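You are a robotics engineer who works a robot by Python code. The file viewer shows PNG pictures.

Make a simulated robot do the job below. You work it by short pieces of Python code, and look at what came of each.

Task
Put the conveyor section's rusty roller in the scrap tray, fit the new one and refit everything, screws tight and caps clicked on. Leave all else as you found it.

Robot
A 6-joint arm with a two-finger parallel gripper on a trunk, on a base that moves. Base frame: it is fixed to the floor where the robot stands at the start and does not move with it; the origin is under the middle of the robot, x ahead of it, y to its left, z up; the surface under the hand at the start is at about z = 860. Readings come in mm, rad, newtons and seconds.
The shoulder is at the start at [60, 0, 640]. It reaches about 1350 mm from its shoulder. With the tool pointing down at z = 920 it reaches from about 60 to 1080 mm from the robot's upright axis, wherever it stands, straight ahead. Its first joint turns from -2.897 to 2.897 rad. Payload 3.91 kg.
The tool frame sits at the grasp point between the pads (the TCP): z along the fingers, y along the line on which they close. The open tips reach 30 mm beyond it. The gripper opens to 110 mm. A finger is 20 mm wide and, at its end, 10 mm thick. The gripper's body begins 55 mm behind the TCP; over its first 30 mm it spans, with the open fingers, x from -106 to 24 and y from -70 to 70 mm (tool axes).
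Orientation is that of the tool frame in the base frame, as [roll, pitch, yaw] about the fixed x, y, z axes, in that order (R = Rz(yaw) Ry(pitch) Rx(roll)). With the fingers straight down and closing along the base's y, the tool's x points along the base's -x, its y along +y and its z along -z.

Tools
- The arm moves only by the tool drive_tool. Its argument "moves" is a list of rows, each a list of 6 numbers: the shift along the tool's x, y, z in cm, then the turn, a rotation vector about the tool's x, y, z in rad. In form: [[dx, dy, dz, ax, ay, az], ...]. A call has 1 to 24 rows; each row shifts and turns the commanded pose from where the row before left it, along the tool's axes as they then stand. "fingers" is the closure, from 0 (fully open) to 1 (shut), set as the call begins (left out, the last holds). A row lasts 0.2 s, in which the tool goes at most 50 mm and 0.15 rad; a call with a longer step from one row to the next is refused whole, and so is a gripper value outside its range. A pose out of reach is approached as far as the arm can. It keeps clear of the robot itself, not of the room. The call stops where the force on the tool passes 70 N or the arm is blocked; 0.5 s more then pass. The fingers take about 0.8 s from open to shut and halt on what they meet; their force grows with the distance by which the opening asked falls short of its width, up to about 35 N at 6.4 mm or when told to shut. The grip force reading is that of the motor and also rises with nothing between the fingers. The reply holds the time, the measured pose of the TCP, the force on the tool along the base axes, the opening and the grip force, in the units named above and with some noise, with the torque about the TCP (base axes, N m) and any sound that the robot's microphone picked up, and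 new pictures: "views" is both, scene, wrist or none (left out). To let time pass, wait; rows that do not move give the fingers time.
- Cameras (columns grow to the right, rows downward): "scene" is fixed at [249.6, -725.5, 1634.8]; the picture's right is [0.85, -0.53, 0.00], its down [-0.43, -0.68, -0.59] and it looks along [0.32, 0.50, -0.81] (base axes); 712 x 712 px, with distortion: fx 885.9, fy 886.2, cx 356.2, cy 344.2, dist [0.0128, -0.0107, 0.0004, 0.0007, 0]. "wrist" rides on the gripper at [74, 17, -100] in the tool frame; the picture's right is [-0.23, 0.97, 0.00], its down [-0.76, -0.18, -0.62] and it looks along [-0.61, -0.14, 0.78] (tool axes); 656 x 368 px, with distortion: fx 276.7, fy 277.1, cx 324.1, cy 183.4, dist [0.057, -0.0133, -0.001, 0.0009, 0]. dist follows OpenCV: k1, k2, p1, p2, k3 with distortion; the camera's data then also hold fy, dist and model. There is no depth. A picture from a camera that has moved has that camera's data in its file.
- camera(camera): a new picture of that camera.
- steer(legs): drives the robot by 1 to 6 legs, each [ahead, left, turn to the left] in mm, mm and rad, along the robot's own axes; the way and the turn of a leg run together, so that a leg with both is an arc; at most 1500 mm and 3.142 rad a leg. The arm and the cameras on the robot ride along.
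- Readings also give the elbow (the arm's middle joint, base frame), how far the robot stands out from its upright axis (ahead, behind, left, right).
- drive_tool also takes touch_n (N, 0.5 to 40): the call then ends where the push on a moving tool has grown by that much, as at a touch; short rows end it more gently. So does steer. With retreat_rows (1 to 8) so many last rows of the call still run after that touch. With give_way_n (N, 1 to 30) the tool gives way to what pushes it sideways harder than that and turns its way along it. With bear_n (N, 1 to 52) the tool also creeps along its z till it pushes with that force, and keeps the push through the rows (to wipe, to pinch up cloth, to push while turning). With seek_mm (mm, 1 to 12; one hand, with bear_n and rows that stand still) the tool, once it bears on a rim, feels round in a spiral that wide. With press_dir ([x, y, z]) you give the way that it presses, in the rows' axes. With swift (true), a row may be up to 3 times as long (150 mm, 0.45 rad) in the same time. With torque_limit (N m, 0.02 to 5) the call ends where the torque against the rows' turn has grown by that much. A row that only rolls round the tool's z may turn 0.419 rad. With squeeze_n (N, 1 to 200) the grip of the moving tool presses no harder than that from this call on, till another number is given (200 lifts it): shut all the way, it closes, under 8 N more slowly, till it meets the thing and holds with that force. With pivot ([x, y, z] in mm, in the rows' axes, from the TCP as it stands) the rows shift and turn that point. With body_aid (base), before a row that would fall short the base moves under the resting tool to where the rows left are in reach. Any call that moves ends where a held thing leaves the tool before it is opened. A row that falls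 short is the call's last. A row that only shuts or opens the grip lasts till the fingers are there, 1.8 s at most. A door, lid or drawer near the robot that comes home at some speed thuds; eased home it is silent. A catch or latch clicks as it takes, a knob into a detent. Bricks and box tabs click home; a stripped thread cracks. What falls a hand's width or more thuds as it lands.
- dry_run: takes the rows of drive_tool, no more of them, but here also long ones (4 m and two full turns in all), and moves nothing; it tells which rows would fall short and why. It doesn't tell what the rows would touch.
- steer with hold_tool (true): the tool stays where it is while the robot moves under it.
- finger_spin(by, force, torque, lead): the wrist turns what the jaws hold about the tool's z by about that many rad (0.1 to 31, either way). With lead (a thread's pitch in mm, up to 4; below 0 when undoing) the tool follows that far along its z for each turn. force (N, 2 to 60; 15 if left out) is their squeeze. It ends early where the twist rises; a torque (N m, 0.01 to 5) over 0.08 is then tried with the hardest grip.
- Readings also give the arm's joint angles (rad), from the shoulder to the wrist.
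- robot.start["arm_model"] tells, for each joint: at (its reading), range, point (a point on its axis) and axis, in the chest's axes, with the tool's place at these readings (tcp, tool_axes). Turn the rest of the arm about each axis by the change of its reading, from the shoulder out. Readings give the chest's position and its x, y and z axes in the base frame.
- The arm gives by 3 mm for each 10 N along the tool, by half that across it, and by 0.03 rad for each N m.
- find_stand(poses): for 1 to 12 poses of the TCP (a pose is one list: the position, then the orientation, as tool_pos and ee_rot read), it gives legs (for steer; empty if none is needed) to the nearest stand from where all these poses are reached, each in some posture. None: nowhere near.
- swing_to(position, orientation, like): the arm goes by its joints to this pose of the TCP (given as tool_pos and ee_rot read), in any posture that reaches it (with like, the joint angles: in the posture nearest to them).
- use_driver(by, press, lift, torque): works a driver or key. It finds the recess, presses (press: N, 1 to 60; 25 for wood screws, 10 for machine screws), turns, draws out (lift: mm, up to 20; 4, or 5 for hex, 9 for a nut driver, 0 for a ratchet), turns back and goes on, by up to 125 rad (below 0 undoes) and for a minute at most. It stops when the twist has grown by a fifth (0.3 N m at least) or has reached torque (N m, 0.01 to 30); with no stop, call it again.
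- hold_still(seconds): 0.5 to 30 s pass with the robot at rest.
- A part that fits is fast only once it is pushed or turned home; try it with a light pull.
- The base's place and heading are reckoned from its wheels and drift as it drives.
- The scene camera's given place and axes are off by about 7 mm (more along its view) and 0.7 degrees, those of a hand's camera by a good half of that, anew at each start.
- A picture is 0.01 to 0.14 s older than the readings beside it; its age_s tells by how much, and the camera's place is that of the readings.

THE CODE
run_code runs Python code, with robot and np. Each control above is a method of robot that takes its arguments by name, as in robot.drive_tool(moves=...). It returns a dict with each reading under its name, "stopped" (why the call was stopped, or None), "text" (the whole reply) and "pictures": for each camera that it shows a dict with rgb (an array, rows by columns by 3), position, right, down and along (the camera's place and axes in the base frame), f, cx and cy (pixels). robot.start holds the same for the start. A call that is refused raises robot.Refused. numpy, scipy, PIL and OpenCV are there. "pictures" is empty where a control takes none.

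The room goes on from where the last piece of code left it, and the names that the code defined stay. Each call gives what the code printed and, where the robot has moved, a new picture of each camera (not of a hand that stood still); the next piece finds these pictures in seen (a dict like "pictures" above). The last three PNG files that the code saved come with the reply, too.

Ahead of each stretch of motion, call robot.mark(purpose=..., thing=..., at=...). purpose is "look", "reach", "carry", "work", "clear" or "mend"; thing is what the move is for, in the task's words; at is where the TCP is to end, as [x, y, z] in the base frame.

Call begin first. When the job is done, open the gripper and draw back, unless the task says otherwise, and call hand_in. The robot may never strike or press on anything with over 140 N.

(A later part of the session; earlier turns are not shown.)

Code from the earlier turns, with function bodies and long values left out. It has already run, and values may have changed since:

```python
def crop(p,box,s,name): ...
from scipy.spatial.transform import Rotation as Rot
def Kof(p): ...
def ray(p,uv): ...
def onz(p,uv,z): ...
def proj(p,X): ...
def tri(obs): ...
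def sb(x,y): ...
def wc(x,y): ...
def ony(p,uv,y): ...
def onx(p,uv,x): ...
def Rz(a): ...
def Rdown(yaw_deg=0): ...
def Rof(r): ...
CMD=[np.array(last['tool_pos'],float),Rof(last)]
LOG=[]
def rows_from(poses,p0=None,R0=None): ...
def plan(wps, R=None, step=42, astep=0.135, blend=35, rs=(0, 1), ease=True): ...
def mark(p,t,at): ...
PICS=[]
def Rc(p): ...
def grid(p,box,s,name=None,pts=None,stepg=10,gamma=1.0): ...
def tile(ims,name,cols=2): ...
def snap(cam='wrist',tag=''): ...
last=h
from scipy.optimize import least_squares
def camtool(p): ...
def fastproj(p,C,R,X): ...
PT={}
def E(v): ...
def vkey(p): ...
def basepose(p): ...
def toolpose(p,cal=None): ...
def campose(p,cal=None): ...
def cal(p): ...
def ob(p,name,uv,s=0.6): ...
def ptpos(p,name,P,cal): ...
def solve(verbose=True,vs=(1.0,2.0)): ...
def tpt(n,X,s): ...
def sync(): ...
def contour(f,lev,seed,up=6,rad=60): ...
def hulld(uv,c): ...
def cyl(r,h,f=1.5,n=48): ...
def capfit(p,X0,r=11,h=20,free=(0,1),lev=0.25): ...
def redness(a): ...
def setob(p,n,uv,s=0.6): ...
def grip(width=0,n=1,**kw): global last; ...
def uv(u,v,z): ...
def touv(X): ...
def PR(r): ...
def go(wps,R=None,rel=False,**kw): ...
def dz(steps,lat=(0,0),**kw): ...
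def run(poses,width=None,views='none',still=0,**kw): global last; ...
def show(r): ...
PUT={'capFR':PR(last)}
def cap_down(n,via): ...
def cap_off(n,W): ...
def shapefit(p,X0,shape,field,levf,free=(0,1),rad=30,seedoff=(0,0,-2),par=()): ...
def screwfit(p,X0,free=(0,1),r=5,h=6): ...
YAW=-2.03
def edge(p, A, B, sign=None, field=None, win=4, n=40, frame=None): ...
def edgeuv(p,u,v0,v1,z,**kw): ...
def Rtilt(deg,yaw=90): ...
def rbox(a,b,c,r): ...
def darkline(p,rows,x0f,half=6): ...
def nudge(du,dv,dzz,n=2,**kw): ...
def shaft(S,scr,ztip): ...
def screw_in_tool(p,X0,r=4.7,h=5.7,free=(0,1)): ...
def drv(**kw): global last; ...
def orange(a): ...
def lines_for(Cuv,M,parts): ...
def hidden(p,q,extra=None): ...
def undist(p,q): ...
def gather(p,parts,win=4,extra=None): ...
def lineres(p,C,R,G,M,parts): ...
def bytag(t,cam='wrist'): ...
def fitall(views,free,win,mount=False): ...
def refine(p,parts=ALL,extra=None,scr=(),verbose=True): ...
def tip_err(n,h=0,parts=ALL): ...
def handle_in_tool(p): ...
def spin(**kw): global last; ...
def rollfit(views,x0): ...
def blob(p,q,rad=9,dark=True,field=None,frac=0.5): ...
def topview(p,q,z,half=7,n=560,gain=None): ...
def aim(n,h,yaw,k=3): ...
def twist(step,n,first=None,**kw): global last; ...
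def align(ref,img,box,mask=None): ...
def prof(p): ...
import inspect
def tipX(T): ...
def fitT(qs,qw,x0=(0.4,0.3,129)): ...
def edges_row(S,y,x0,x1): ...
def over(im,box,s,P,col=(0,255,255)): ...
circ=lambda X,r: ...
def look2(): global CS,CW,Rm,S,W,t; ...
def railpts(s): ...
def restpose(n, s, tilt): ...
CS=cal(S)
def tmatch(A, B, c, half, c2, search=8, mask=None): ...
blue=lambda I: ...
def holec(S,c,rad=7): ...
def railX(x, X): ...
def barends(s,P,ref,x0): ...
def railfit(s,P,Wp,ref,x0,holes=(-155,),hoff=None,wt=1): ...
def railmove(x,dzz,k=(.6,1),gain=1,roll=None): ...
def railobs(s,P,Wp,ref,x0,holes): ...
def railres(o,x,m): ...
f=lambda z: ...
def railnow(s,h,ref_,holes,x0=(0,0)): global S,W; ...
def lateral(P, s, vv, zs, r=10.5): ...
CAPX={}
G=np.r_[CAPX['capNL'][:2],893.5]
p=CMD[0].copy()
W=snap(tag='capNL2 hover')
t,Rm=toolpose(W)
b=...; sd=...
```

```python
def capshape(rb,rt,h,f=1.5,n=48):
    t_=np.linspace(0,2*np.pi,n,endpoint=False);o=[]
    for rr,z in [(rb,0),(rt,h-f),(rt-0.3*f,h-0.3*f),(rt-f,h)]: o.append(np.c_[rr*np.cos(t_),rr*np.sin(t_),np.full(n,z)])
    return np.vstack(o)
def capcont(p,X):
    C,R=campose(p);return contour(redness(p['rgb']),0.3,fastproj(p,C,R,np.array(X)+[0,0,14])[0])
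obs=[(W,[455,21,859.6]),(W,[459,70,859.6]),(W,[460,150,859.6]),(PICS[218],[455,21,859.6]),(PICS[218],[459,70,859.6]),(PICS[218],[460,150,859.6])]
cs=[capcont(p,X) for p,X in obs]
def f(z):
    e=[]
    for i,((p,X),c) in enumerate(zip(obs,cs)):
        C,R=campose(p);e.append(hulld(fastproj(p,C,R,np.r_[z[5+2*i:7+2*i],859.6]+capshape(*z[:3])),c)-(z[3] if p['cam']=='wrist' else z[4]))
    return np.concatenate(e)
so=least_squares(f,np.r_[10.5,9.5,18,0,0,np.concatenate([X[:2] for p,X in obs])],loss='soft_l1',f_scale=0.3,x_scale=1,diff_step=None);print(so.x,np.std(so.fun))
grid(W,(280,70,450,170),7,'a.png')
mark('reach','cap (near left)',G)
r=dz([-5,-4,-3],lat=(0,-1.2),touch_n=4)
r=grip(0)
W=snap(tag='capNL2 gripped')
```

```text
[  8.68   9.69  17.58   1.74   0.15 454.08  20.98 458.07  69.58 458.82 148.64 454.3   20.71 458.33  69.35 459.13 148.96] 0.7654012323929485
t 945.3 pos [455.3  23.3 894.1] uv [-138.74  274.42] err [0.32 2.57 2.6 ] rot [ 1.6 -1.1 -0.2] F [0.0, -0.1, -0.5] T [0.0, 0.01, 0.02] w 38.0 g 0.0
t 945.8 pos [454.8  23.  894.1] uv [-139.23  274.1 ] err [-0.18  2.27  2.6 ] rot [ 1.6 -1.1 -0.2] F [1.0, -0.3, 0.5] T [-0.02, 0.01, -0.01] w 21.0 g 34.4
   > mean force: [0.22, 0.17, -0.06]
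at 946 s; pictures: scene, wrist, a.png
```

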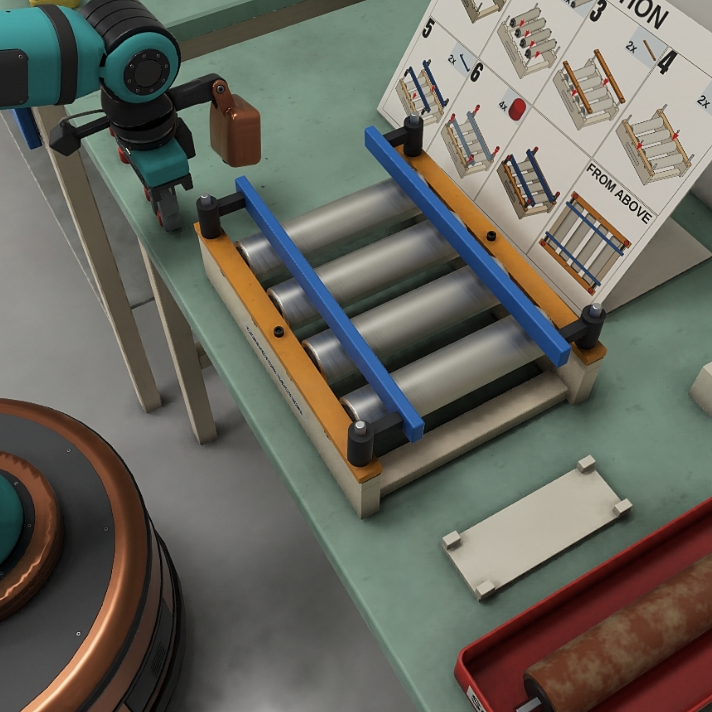

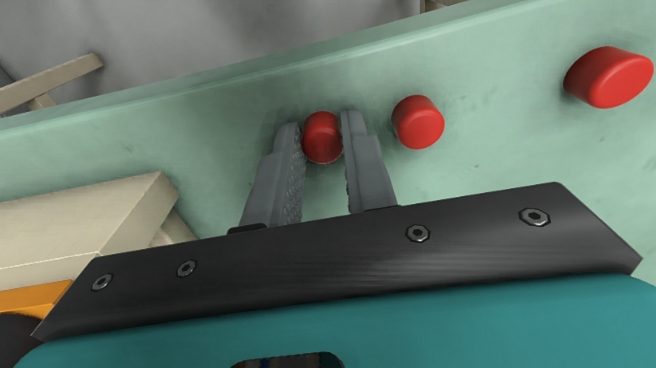

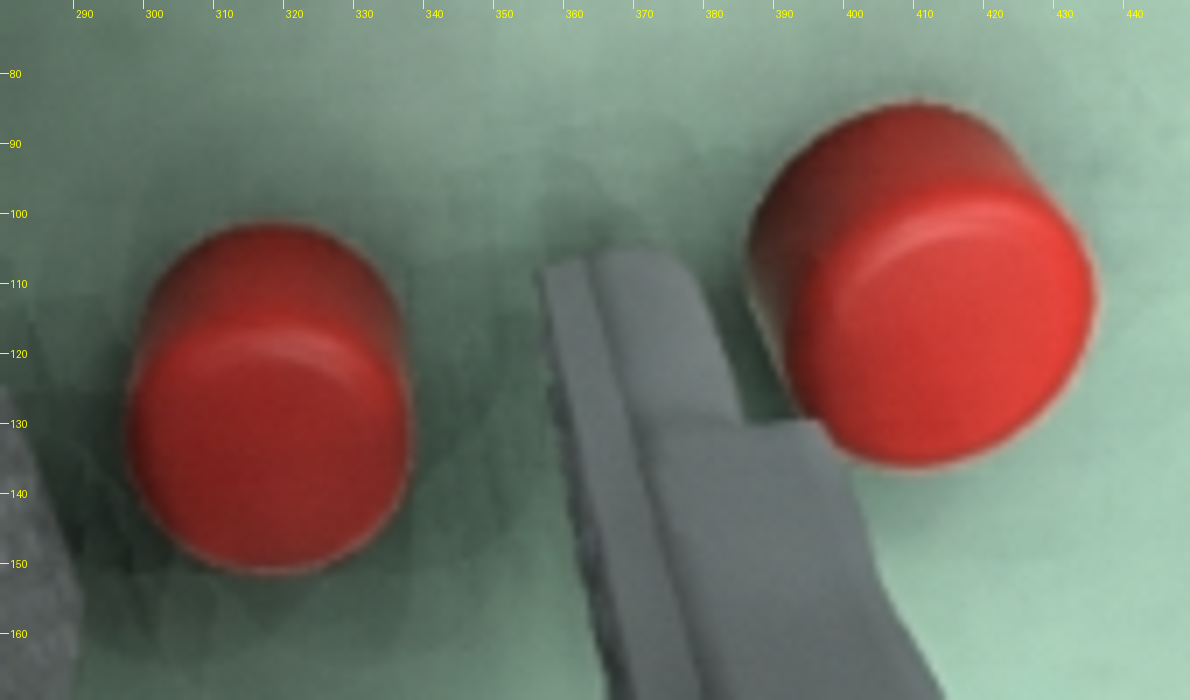

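```python
def capedges(p):
    a=p['rgb'].astype(float);f=(a[...,0]-a[...,1])/(a[...,0]+25)
    # lowest and highest point of the held cap's outline near its middle
    out=[]
    for sgn,(y0,y1) in ((1,(100,125)),(-1,(145,180))):
        pts=[]
        for x in range(311,332):
            c=f[y0:y1,x] if sgn>0 else f[y0:y1,x][::-1]
            m=c[-6:].mean();k=len(c)-1
            while k>0 and c[k-1]>m*0.55:k-=1
            if k==0: continue
            yy=k-1+(m*0.55-c[k-1])/(c[k]-c[k-1]);pts.append((x,y0+yy if sgn>0 else y1-1-yy))
        P_=np.array(pts);co=np.polyfit(P_[:,0],P_[:,1],2);xv=-co[1]/2/co[0];out.append((xv,np.polyval(co,xv)))
    return np.array(out)
for tg in ('capNL gripped','capNL pulled','capNR gripped','capFL gripped','capNL2 gripped'): print(tg,capedges(bytag(tg,'wrist')).ravel())
CAPZ=last['tool_pos'][2]-859.6
P0=PT['capNL'][:2]
mark('carry','cap (near left)',np.r_[P0,1020])
p=CMD[0].copy();off=np.array(last['tool_pos'])-CMD[0]
r=go([p+[0,0,120],np.r_[P0+[-2,45],1062],np.r_[P0,1060],np.r_[P0,1046]],Rdown(YAW),blend=25)
W=snap(tag='capNL2 over');S=snap('scene',tag='capNL2 over')
CAPM=[(265,110),(375,100),(400,215),(235,230)]
t,Rm=refine(W,extra=CAPM);print(t,Rot.from_matrix(Rm@Rdown(YAW).T).as_rotvec()*1000,capedges(W).ravel())
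tile([grid(W,(280,50,370,180),6,pts=[proj(cal(W),np.r_[P0,995.5])]),grid(bytag('capNL pulled','wrist'),(280,50,370,180),6)],'a.png')
```

```text
capNL gripped [321.   107.25 322.08 161.38]
capNL pulled [320.92 106.92 321.21 160.9 ]
capNR gripped [321.97 111.71 324.24 165.83]
capFL gripped [321.49 107.58 314.23 159.84]
capNL2 gripped [322.41 110.9  322.49 162.42]
t 947.9 pos [ 464.5  -95.2 1048.4] uv [-125.35  156.32] err [-0.42  1.29  2.4 ] rot [ 2.6  0.9 -1.2] F [0.2, 0.3, -1.2] T [0.0, 0.0, 0.02] w 21.0 g 35.4
  refine [ 1.98 -0.41  0.21 -3.92 -0.88 -4.21] {'Nui': (50, 1.2), 'Nuo': (53, -0.2), 'r00': (29, 0.0), 'r01': (40, -0.3), 'r10': (29, 0.1), 'r11': (39, 0.0), 'r20': (27, 0.1), 'r21': (11, 0.1)}
[ 466.48  -95.61 1048.61] [-1.29  0.02 -5.38] [322.49 110.65 322.15 162.55]
at 948 s; pictures: scene, wrist, a.png
```

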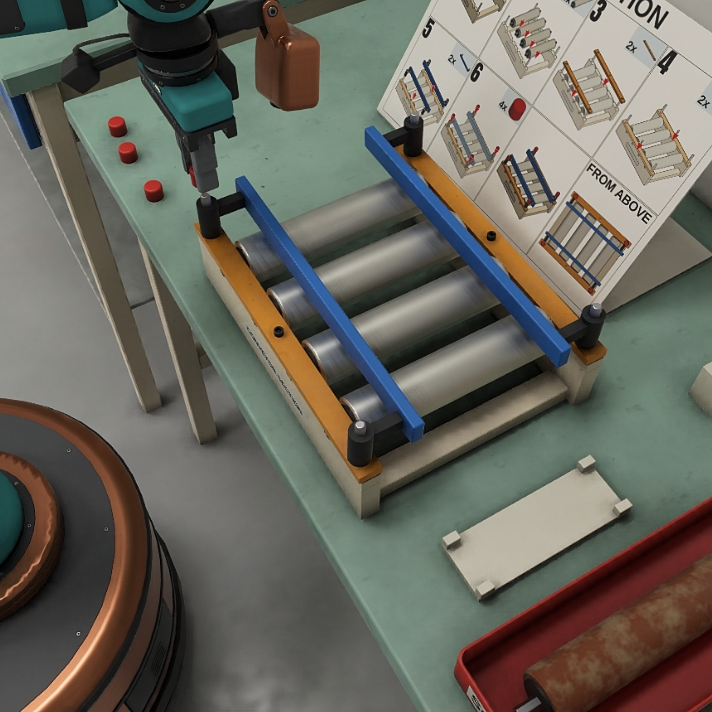

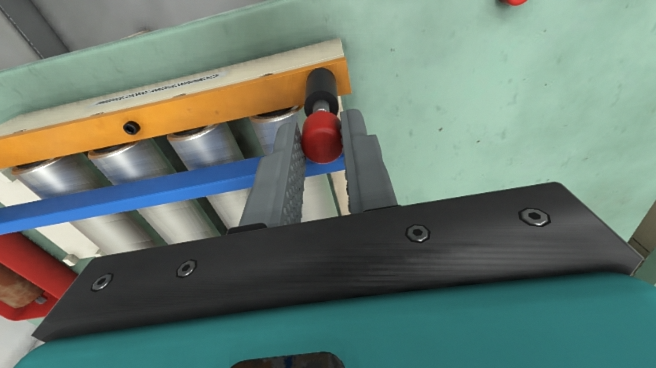

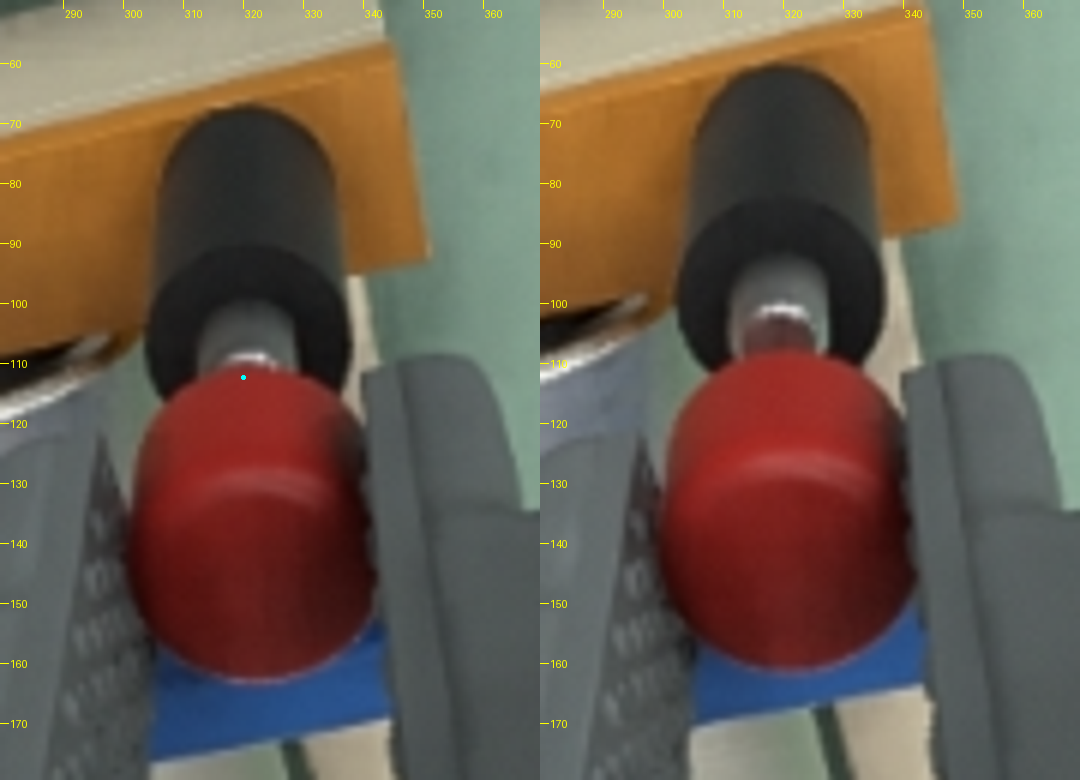

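```python
from scipy.ndimage import map_coordinates
from scipy.spatial import ConvexHull
def edgefind(p,q,n,win=3):
    a=p['rgb'].astype(float);ks=np.arange(-win-1,win+1.01,0.2);Q=q[None]+ks[:,None]*n[None]
    v=np.stack([map_coordinates(a[...,c],[Q[:,1],Q[:,0]],order=1) for c in range(3)],1)
    g=np.linalg.norm(v[10:]-v[:-10],axis=1);kk=ks[5:-5];i=g.argmax()
    if g[i]<14 or i in(0,len(g)-1): return None
    w=np.clip(g-0.6*g[i],0,None)*(abs(kk-kk[i])<1.3);return (w*kk).sum()/w.sum()
def hullpts(Q,step=1.5):
    Hh=Q[ConvexHull(Q).vertices];o=[];c=Hh.mean(0)
    for A,B in zip(Hh,np.roll(Hh,-1,0)):
        L=np.linalg.norm(B-A);d=(B-A)/L;n=np.array([d[1],-d[0]]);n*=np.sign(n@(A-c))
        for f in np.arange(0.5,max(1,round(L/step)))/max(1,round(L/step)): o.append((A+(B-A)*f,n))
    return o
def silfit(p,model,x0,sel,wins=(4,2.5,2)):
    x=np.array(x0,float)
    for win in wins:
        E_=[]
        for q,n in hullpts(model(x)):
            if sel(q,n):
                k=edgefind(p,q,n,win)
                if k is not None: E_.append(q+k*n)
        E_=np.array(E_);so=least_squares(lambda x:hulld(model(x),E_),x,loss='cauchy',f_scale=0.3,diff_step=None,x_scale=1);x=so.x
    return x,E_,float(np.median(abs(so.fun)))
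def tp(p,Xt):  # tool-frame points -> pixels
    C,R=campose(p);t_,R_=toolpose(p);return fastproj(p,C,R,t_+np.asarray(Xt)@R_.T)
def capin(p,zb,r=10.75,h=17.5,free_h=False):
    m=lambda x:tp(p,np.array([x[0],x[1],zb])+capshape(r,r,x[2] if free_h else h)*[1,1,-1])
    return silfit(p,m,[0,0]+([h] if free_h else []),lambda q,n:abs(n[1])>0.45)
for tg,zb in (('capNL gripped',33),('capNL pulled',33),('capNL put',32.6),('capNR gripped',32),('capNR put',31.6),('capFL gripped',33.3),('capNL2 gripped',CAPZ),('capNL2 over',CAPZ)):
    x_,E_,md=capin(bytag(tg,'wrist'),zb,free_h=True);print(tg,x_,len(E_),md)
def postin(p,P0,d0=(0,0)):
    C,R=campose(p)
    ms=lambda x:fastproj(p,C,R,np.r_[P0+x[:2],942]+capshape(10.8,10.8,41.6,0.3))
    xs,Es,m1=silfit(p,ms,d0,lambda q,n:n[1]<0.1 and q[1]<112)
    mp=lambda x:fastproj(p,C,R,np.r_[P0+x[:2],983.6]+capshape(5,5,11.9,1.3))
    xp,Ep,m2=silfit(p,mp,xs,lambda q,n:n[1]<0.1 and q[1]<109,wins=(2.5,2,1.5))
    return xs,xp,Es,Ep,m1,m2
for tg in ('capNL pulled','capNL2 over'):
    p=bytag(tg,'wrist');xs,xp,Es,Ep,m1,m2=postin(p,P0);t,Rm=toolpose(p)
    print(tg,xs,xp,len(Es),len(Ep),m1,m2,'post in tool',Rm.T@(np.r_[P0+xp,995.5]-t),'sleeve',Rm.T@(np.r_[P0+xs,995.5]-t),t)
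box=(290,55,360,170);a=grid(W,box,8);over(a,box[:2],8,np.vstack([Es,Ep,capin(W,CAPZ)[1]]));a.save('a.png')
```

```text
capNL gripped [ 1.98  0.16 17.53] 69 0.17952938717050415
capNL pulled [ 1.99 -0.02 16.78] 72 0.07911154878788107
capNL put [ 2.04 -0.4  17.17] 72 0.062489057971248485
capNR gripped [ 0.04  0.15 17.62] 70 0.1980592708088551
capNR put [ 0.53  0.79 17.01] 72 0.1538310145730719
capFL gripped [ 1.57 -0.07 16.99] 69 0.0970174978758962
capNL2 gripped [-0.19 -0.12 16.1 ] 70 0.16429596839267901
capNL2 over [-0.13  0.01 16.65] 70 0.14631905029769143
capNL pulled [-0.67 -0.42] [ 1.21 -0.77] 56 36 0.2125327169178597 0.16073642549156375 post in tool [ 3.18 -0.99 54.3 ] sleeve [ 5.08 -0.7  54.31] [ 469.4  -96.3 1049.8]
capNL2 over [ 0.78 -0.16] [ 2.34 -0.18] 53 24 0.17739412173534674 0.10619110860227465 post in tool [-0.83 -0.96 53.11] sleeve [ 0.74 -1.01 53.11] [ 466.48  -95.61 1048.61]
at 948 s; pictures: a.png
```

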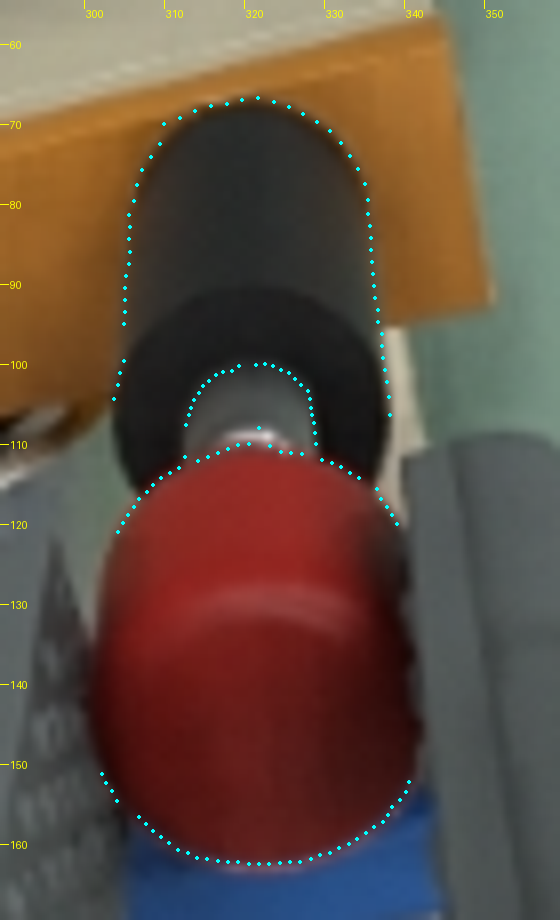

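```python
def sleevein(p,P0,ymax=112,d0=(0,0),far=False):
    C,R=campose(p)
    ms=lambda x:fastproj(p,C,R,np.r_[P0+x[:2],942]+capshape(10.8,10.8,43,0.3))
    sel=(lambda q,n:n[1]<0.1 and q[1]<ymax) if not far else (lambda q,n:abs(n[0])>0.85 and q[1]<ymax)
    xs,Es,m1=silfit(p,ms,d0,sel);t,Rm=toolpose(p)
    return Rm.T@(np.r_[P0+xs,990]-t),Es,m1
ims=[]
for n,tg in (('capNL','capNL gripped'),('capNR','capNR gripped')):
    p=bytag(tg,'wrist');t,Rm=toolpose(p);zb=t[2]-985.6
    sv,Es,m1=sleevein(p,PT[n][:2]);c,E_,md=capin(p,zb,h=17)
    print(tg,'sleeve',sv,m1,'cap',c,md,'zb',zb)
    box=(290,55,360,170);a=grid(p,box,6);over(a,box[:2],6,np.vstack([Es,E_]));ims.append(a)
for n,tg in (('capFL','capFL gripped'),('capFL','capFL pulled')):
    p=bytag(tg,'wrist');ims.append(grid(p,box,6))
tile(ims,'a.png',4)
for tg in ('capNL pulled','capNR pulled','capFL pulled','capNL2 over'):
    p=bytag(tg,'wrist');n=tg[:5];P_=PT[n][:2];C,R=campose(p);t,Rm=toolpose(p)
    mp=lambda x:fastproj(p,C,R,np.r_[P_+x[:2],985.3]+capshape(5,5,10.2,1.3))
    xp,Ep,m2=silfit(p,mp,[0,0],lambda q,n:n[1]<0.1 and q[1]<108,wins=(3,2,1.5))
    print(tg,'post',Rm.T@(np.r_[P_+xp,990]-t),m2,'sleeve',sleevein(p,P_)[0] if 'N' in n else '')
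```

```text
capNL gripped sleeve [ 2.19 -0.12 28.8 ] 0.24735528223169467 cap [1.87 0.05] 0.1446309350904329 zb 33.19999999999993
capNR gripped sleeve [ 0.67 -0.15 26.9 ] 0.22503690652570185 cap [0.29 0.18] 0.22702588964659753 zb 31.299999999999955
capNL pulled post [ 3.74 -0.82 59.81] 0.18102896977717364 sleeve [ 5.07 -0.69 59.81]
capNR pulled post [-2.15 -3.88 59.5 ] 0.21383576687944128 sleeve [-1.24 -3.72 59.5 ]
capFL pulled post [ 1.27 -2.09 61.2 ] 0.17829139422954654 sleeve 
capNL2 over post [-0.19 -0.76 58.61] 0.08863897959639644 sleeve [ 0.73 -0.99 58.61]
at 948 s; pictures: a.png
```

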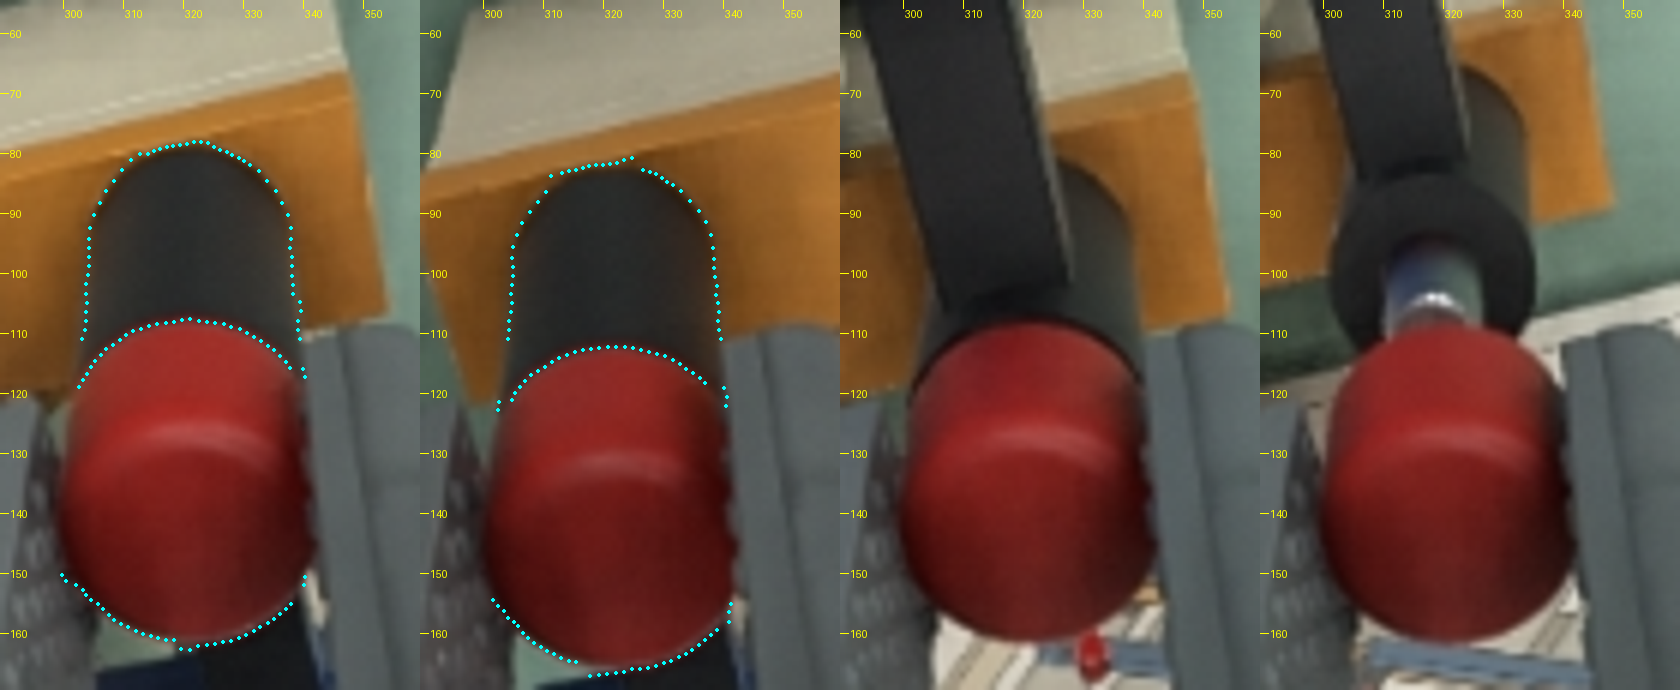

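```python
def caperr(n,tag=''):
    global W,S
    W=snap(tag=tag);S=snap('scene',tag=tag);t,Rm=toolpose(W)
    c,E_,md=capin(W,CAPZ,h=17)
    sv,Es,m1=sleevein(W,PT[n][:2])
    e=sv[:2]-[0.35,-0.25]-c;eb=(Rm@np.r_[e,0])[:2]
    print('cap',c,md,'sleeve',sv,m1,len(Es),'-> move (base)',eb,'gap',t[2]-CAPZ-995.5)
    box=(290,55,360,170);a=grid(W,box,7);over(a,box[:2],7,np.vstack([Es,E_]))
    q=proj(CS,np.r_[PT[n][:2],1000]).astype(int);b=grid(S,(q[0]-30,q[1]-35,q[0]+30,q[1]+35),11.5)
    tile([a,b],'a.png');return eb
r=dz([-7,-6,-2.5],lat=(-0.65,-0.65))
e=caperr('capNL')
```

```text
t 948.9 pos [ 464.6  -97.  1034.3] uv [-125.19  154.53] err [0.33 0.14 3.8 ] rot [ 4.6  0.8 -1.2] F [0.6, 0.9, -0.3] T [0.01, -0.01, 0.01] w 21.0 g 35.1
cap [-0.17  0.15] 0.327264040207794 sleeve [ 0.01  0.09 44.3 ] 0.14432839748836557 52 -> move (base) [0.17 0.18] gap 4.2999999999999545
at 949 s; pictures: scene, wrist, a.png
```

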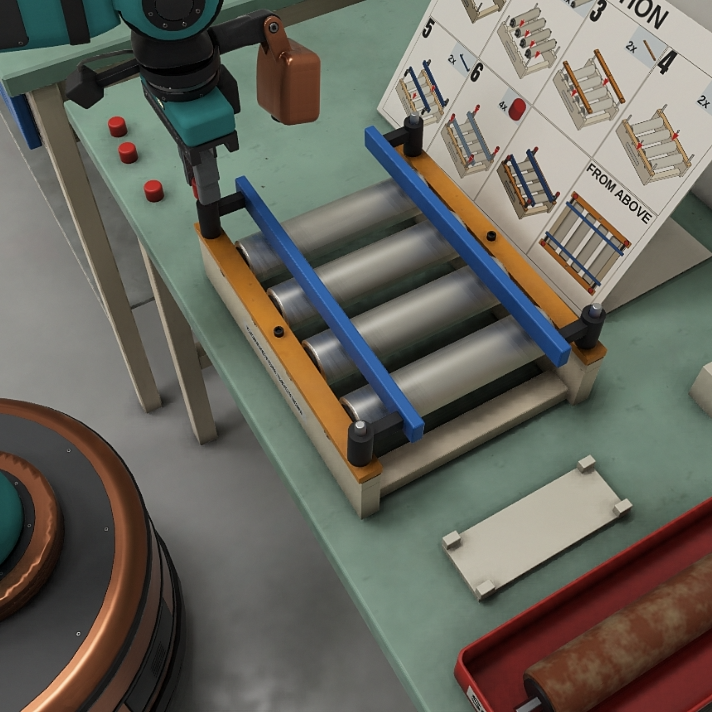

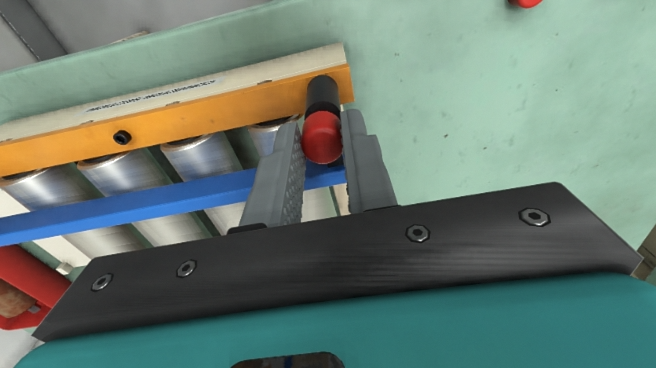

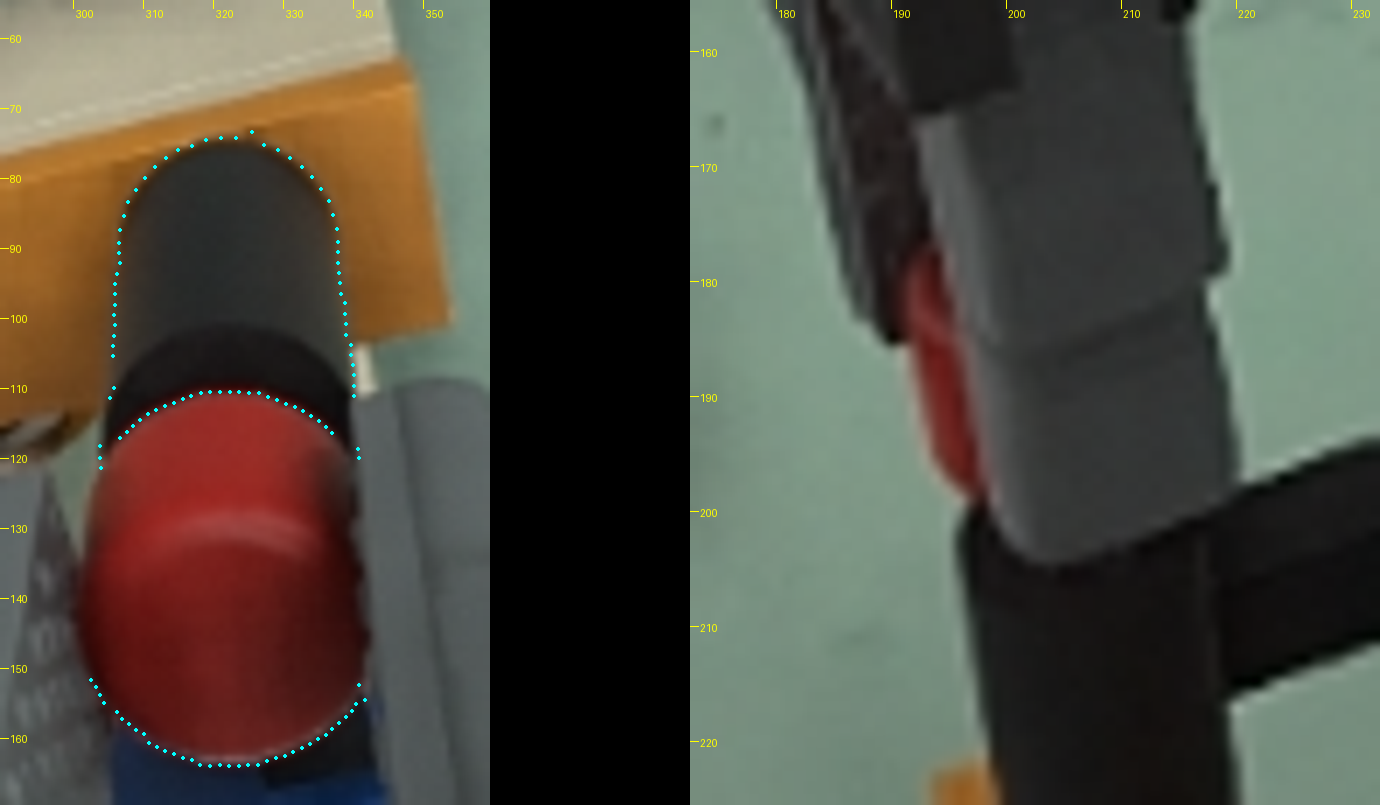

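```python
mark('work','cap (near left)',np.r_[P0,1020])
r=dz([-2,-2,-1.5,-1.5,-2,-2,-2,-2,-2,-2,-1.5],touch_n=22);print(r['text'])
e=caperr('capNL','capNL2 pressed')
```

```text
t 951.3 pos [ 464.4  -95.8 1020.4] uv [-125.43  155.72] err [ 0.13  1.34 10.4 ] rot [ 1.4 -6.1 -0.2] F [1.5, -0.8, 20.5] T [-0.01, -0.04, 0.01] w 21.0 g 34.9
   > heard: snap
clock: 951.3
tool_pos: [464.4, -95.8, 1020.4]
ee_rot: [3.14, 0.006, 3.106]
ft_force: [1.5, -0.8, 20.5]
torque: [-0.01, -0.04, 0.01]
gripper_width: 21.0
grip_force: 34.9
joint angles: [0.236, -0.309, 0.0, 1.95, 0.003, 1.494, -0.199]
elbow: [-75.0, 32.8, 1220.4]
joints allow a turn about the tool's z of: [3.142, -2.793]
robot x, y, heading: [-2.2, 0.5, -0.002]
stands out: [584.0, 305.0, 305.0, 305.0]
chest position: [59.9, -0.1, 639.7]
chest axes: [[1.0, 0.0001, -0.0009], [-0.0001, 1.0, 0.0], [0.0009, 0.0, 1.0]]
heard: snap
cap [-0.19  0.17] 0.16047843951126595 sleeve [-0.07 -0.16 30.4 ] 0.1759671234640905 44 -> move (base) [ 0.23 -0.09] gap -9.600000000000023
at 951 s; pictures: scene, wrist, a.png
```

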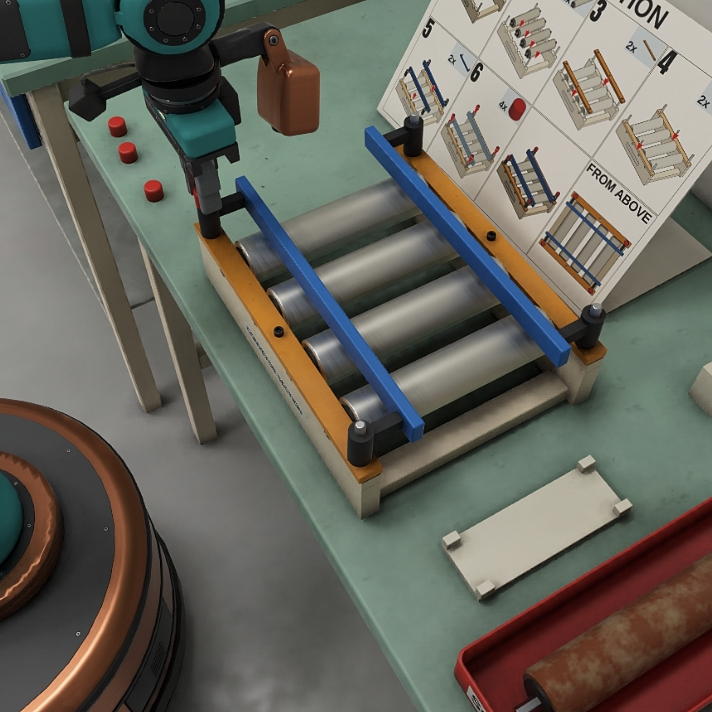

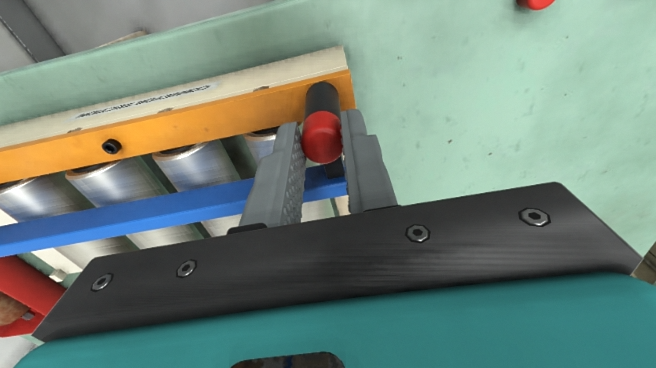

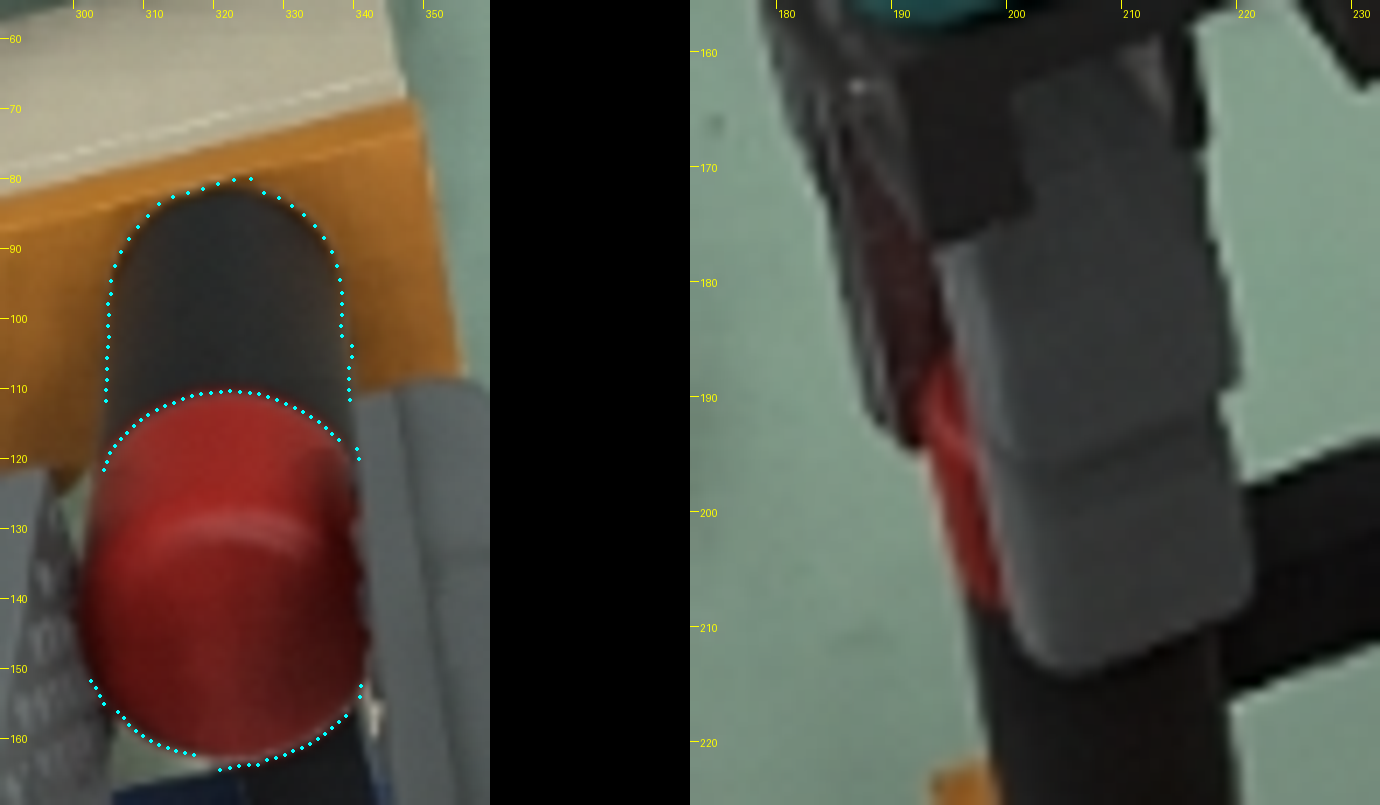

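```python
r=dz([3.5,2.2,1.0],still=2);print(r['text'].split('\n')[-2:])
```

```text
t 952.4 pos [ 464.5  -95.9 1020.4] uv [-125.33  155.62] err [0.23 1.24 3.7 ] rot [ 1.4 -5.1 -0.2] F [1.0, 0.0, 4.8] T [-0.04, -0.05, 0.0] w 21.0 g 35.0
   > mean force: [0.41, 0.43, 4.99]
['chest position: [60.2, -0.1, 639.6]', 'chest axes: [[1.0, 0.0001, -0.0014], [-0.0001, 1.0, 0.0], [0.0014, 0.0, 1.0]]']
at 952 s; pictures: scene, wrist
```

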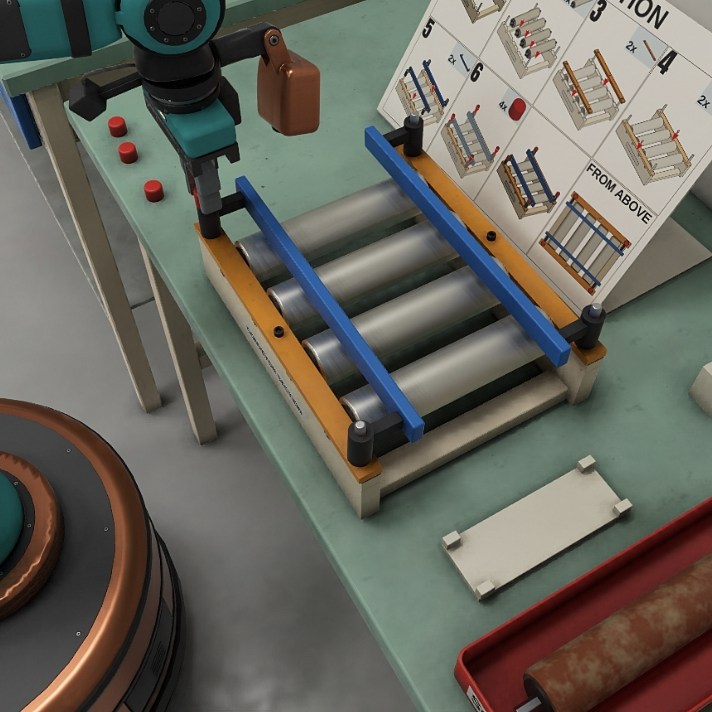

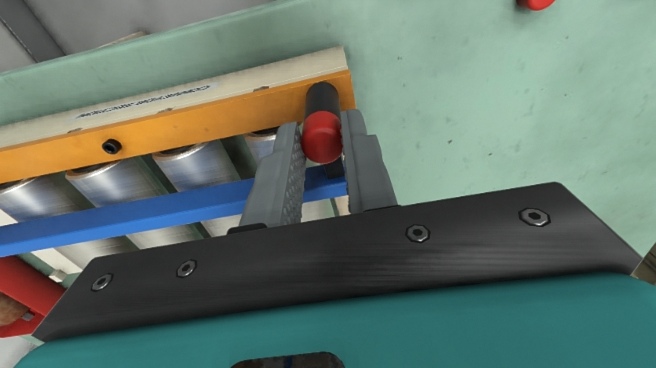

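```python
r=dz([2.2,1.2],still=2)
ok=('pop' not in r['text']) and r['ft_force'][2]<-1
print(ok)
CAPX={'capNR':np.array([458.4,69.6]),'capFL':np.array([459.2,149.0]),'capFR':np.array([467.6,202.0])}
def fetch(n,name):
    global W,CAPZ
    G=np.r_[CAPX[n],894.0];mark('reach',name,G)
    p=CMD[0].copy();up=np.r_[p[:2],1058]
    mid=np.r_[G[0],max(G[1]-45,10),1050]
    r=go([up,mid,G+[0,0,70],G+[0,0,10]],Rdown(YAW),width=38,blend=28)
    W=snap(tag=n+'2 hover');t,Rm=toolpose(W)
    m=lambda x:tp(W,np.array([x[0],x[1],t[2]-859.6])+capshape(10.75,10.75,17)*[1,1,-1])
    b=capfit(W,np.r_[CAPX[n],877],r=10.3,h=17.4,lev=0.3)[0];c0=Rm.T@(b[:3]-t)
    c,E_,md=silfit(W,m,c0[:2],lambda q,n:True);print('cap in tool',c0,c,md)
    e=(Rm@np.r_[c,0])[:2]
    if np.linalg.norm(e)>5: return None
    h=t[2]-893.5
    r=dz([-0.42*h,-0.35*h,-0.23*h],lat=0.7*e,touch_n=4)
    if r['stopped']: return None
    r=grip(0);W=snap(tag=n+'2 gripped');CAPZ=(r['tool_pos'][2]+LOG[-2]['tool_pos'][2])/2-859.6;print('cap',capin(W,CAPZ,h=17)[0],CAPZ)
    return r
if ok:
    mark('clear','cap (near left)',np.r_[P0,1058])
    r=grip(38);sync()
    r=fetch('capNR','cap (near right)')
```

```text
t 953.3 pos [ 464.6  -95.9 1020.4] uv [-125.23  155.62] err [0.33 1.24 0.3 ] rot [ 1.6 -0.1 -1.2] F [-0.7, 6.5, -2.1] T [-0.03, 0.01, -0.02] w 21.0 g 35.0
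   > mean force: [-1.24, 5.26, -1.76]
True
t 954.8 pos [ 464.2  -97.6 1020.5] uv [-125.56  153.91] err [-0.07 -0.46  0.4 ] rot [-1.6 -0.9 -2.2] F [-0.1, 0.3, -0.2] T [-0.01, -0.03, -0.02] w 37.9 g 0.2
   > mean force: [0.45, 1.1, 0.27]
t 957.8 pos [457.8  70.9 906.6] uv [-137.93  322.08] err [-0.6  1.3  2.6] rot [ 0.5 -2.  -1.2] F [0.1, 0.3, -0.6] T [-0.01, 0.0, 0.01] w 37.9 g 0.1
cap in tool [-1.17 -0.47 29.6 ] [-1.15 -0.44] 0.2506772309907177
t 958.9 pos [458.1  70.8 893.2] uv [-137.63  321.99] err [-1.09  1.54  2.3 ] rot [ 0.6 -1.  -3.2] F [-0.8, 0.0, -0.4] T [0.01, 0.01, -0.01] w 37.9 g 0.0
t 959.6 pos [458.2  70.7 893.3] uv [-137.52  321.89] err [-0.99  1.44  2.4 ] rot [-0.4  1.   5.8] F [0.8, 0.2, 0.2] T [0.01, 0.0, -0.05] w 20.7 g 34.5
   > mean force: [-0.1, 0.09, 0.0]
cap [-0.61  0.01] 33.64999999999998
at 960 s; pictures: scene, wrist
```

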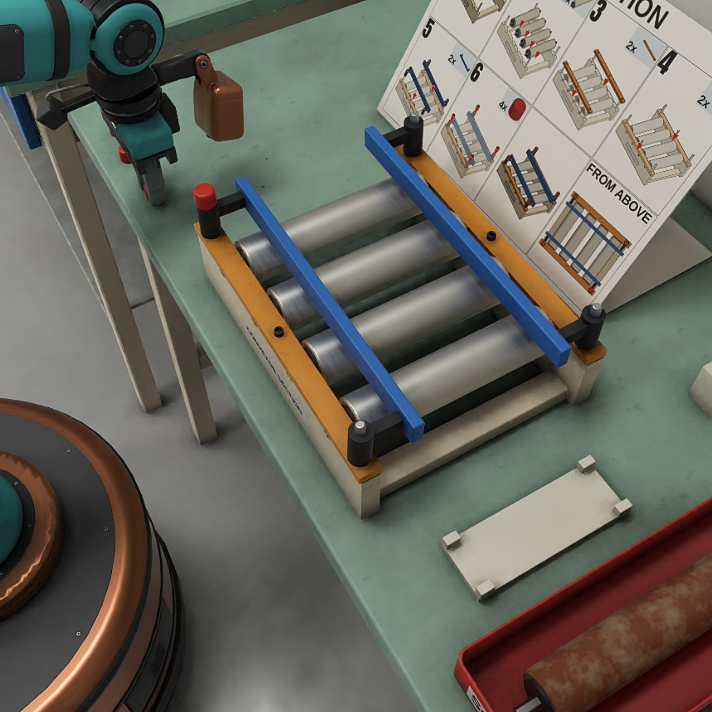

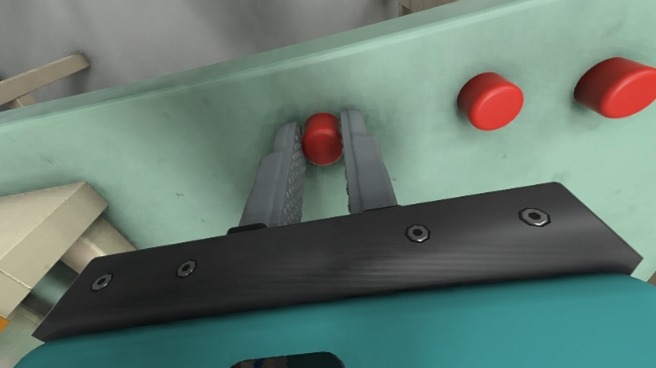

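```python
P0=PT['capNR'][:2]
mark('carry','cap (near right)',np.r_[P0,1019])
p=CMD[0].copy()
r=go([p+[0,0,110],(458,-20,1064),np.r_[P0+[0,50],1064],np.r_[P0+[-0.6,0],1058],np.r_[P0+[-0.6,0],1036]],Rdown(YAW),blend=28)
e=caperr('capNR','capNR2 over')
```

```text
t 963.6 pos [ 456.5 -402.1 1036. ] uv [-122.47 -150.67] err [2.79 3.96 0.  ] rot [1.6 0.9 5.8] F [-0.2, 0.1, 0.0] T [-0.02, -0.02, -0.01] w 20.7 g 35.0
cap [-0.74  0.16] 0.18771806414192582 sleeve [ 3.57 -3.13 46.  ] 0.28599551828898484 60 -> move (base) [-4.05 -2.92] gap 6.850000000000023
at 964 s; pictures: scene, wrist, a.png
```

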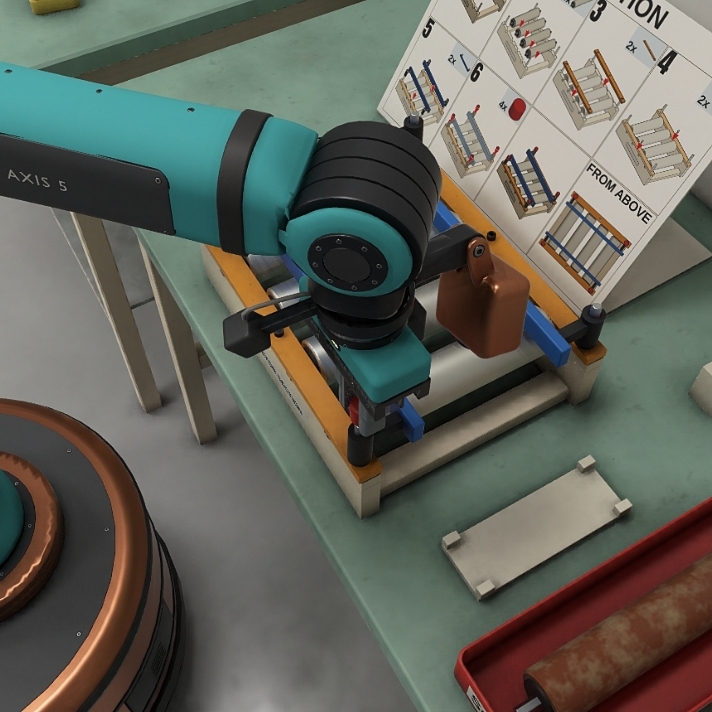

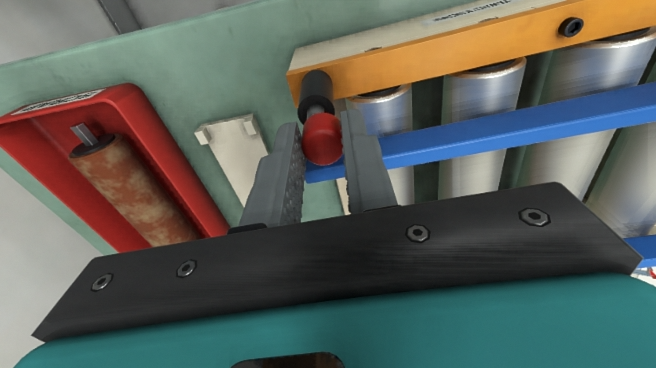

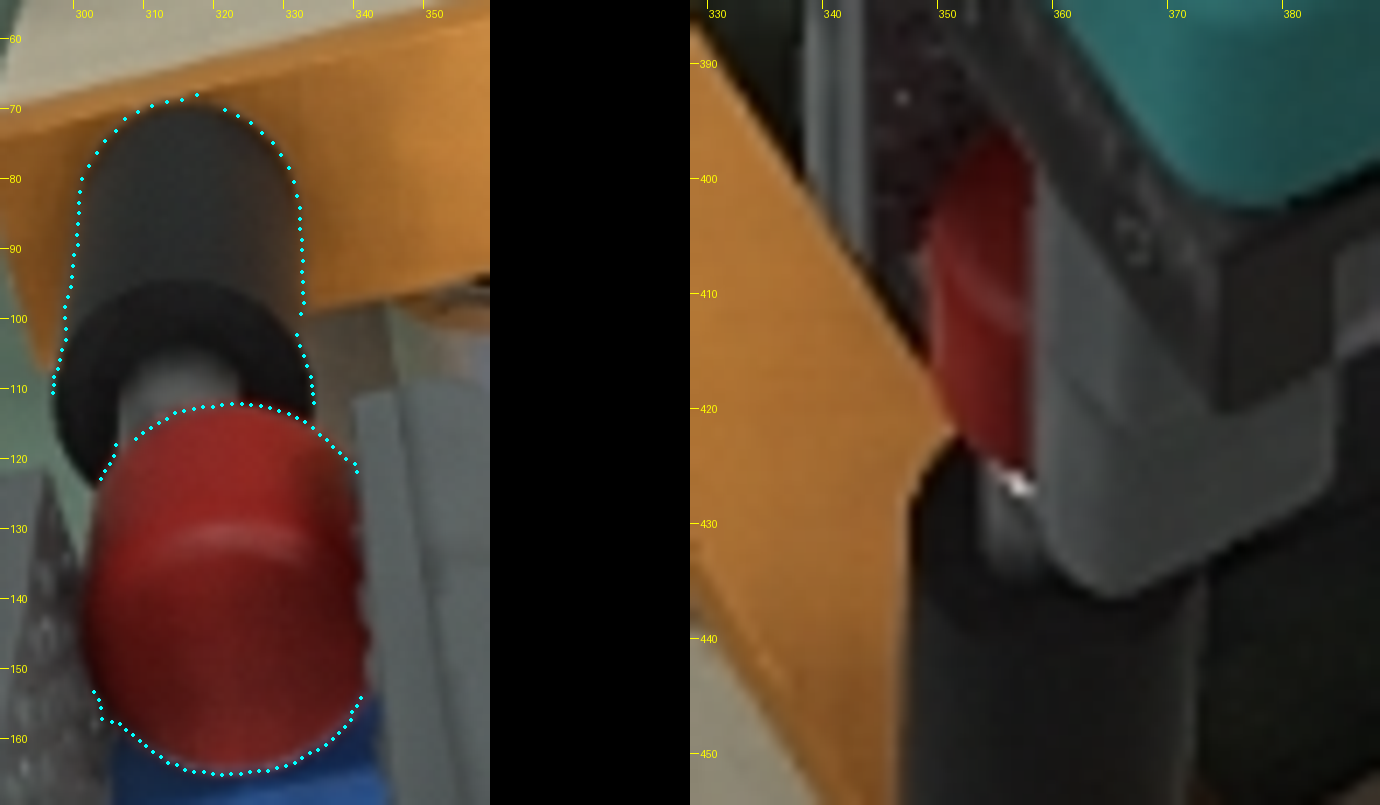

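```python
p=CMD[0].copy();R=CMD[1].copy();d=np.r_[-3.6,-3.1,-3.3]
r=run([(p+d*f,R) for f in (.5,.85,1)])
e=caperr('capNR')
```

```text
t 964.6 pos [ 451.5 -406.9 1033.7] uv [-127.3  -155.64] err [1.39 2.26 1.  ] rot [1.6 0.9 5.8] F [-0.1, 0.8, 0.1] T [-0.01, -0.03, 0.0] w 20.7 g 35.3
cap [-0.73  0.26] 0.22288394544216317 sleeve [-0.93  1.05 43.7 ] 0.17833277118444357 47 -> move (base) [0.58 1.02] gap 4.550000000000068
at 965 s; pictures: scene, wrist, a.png
```

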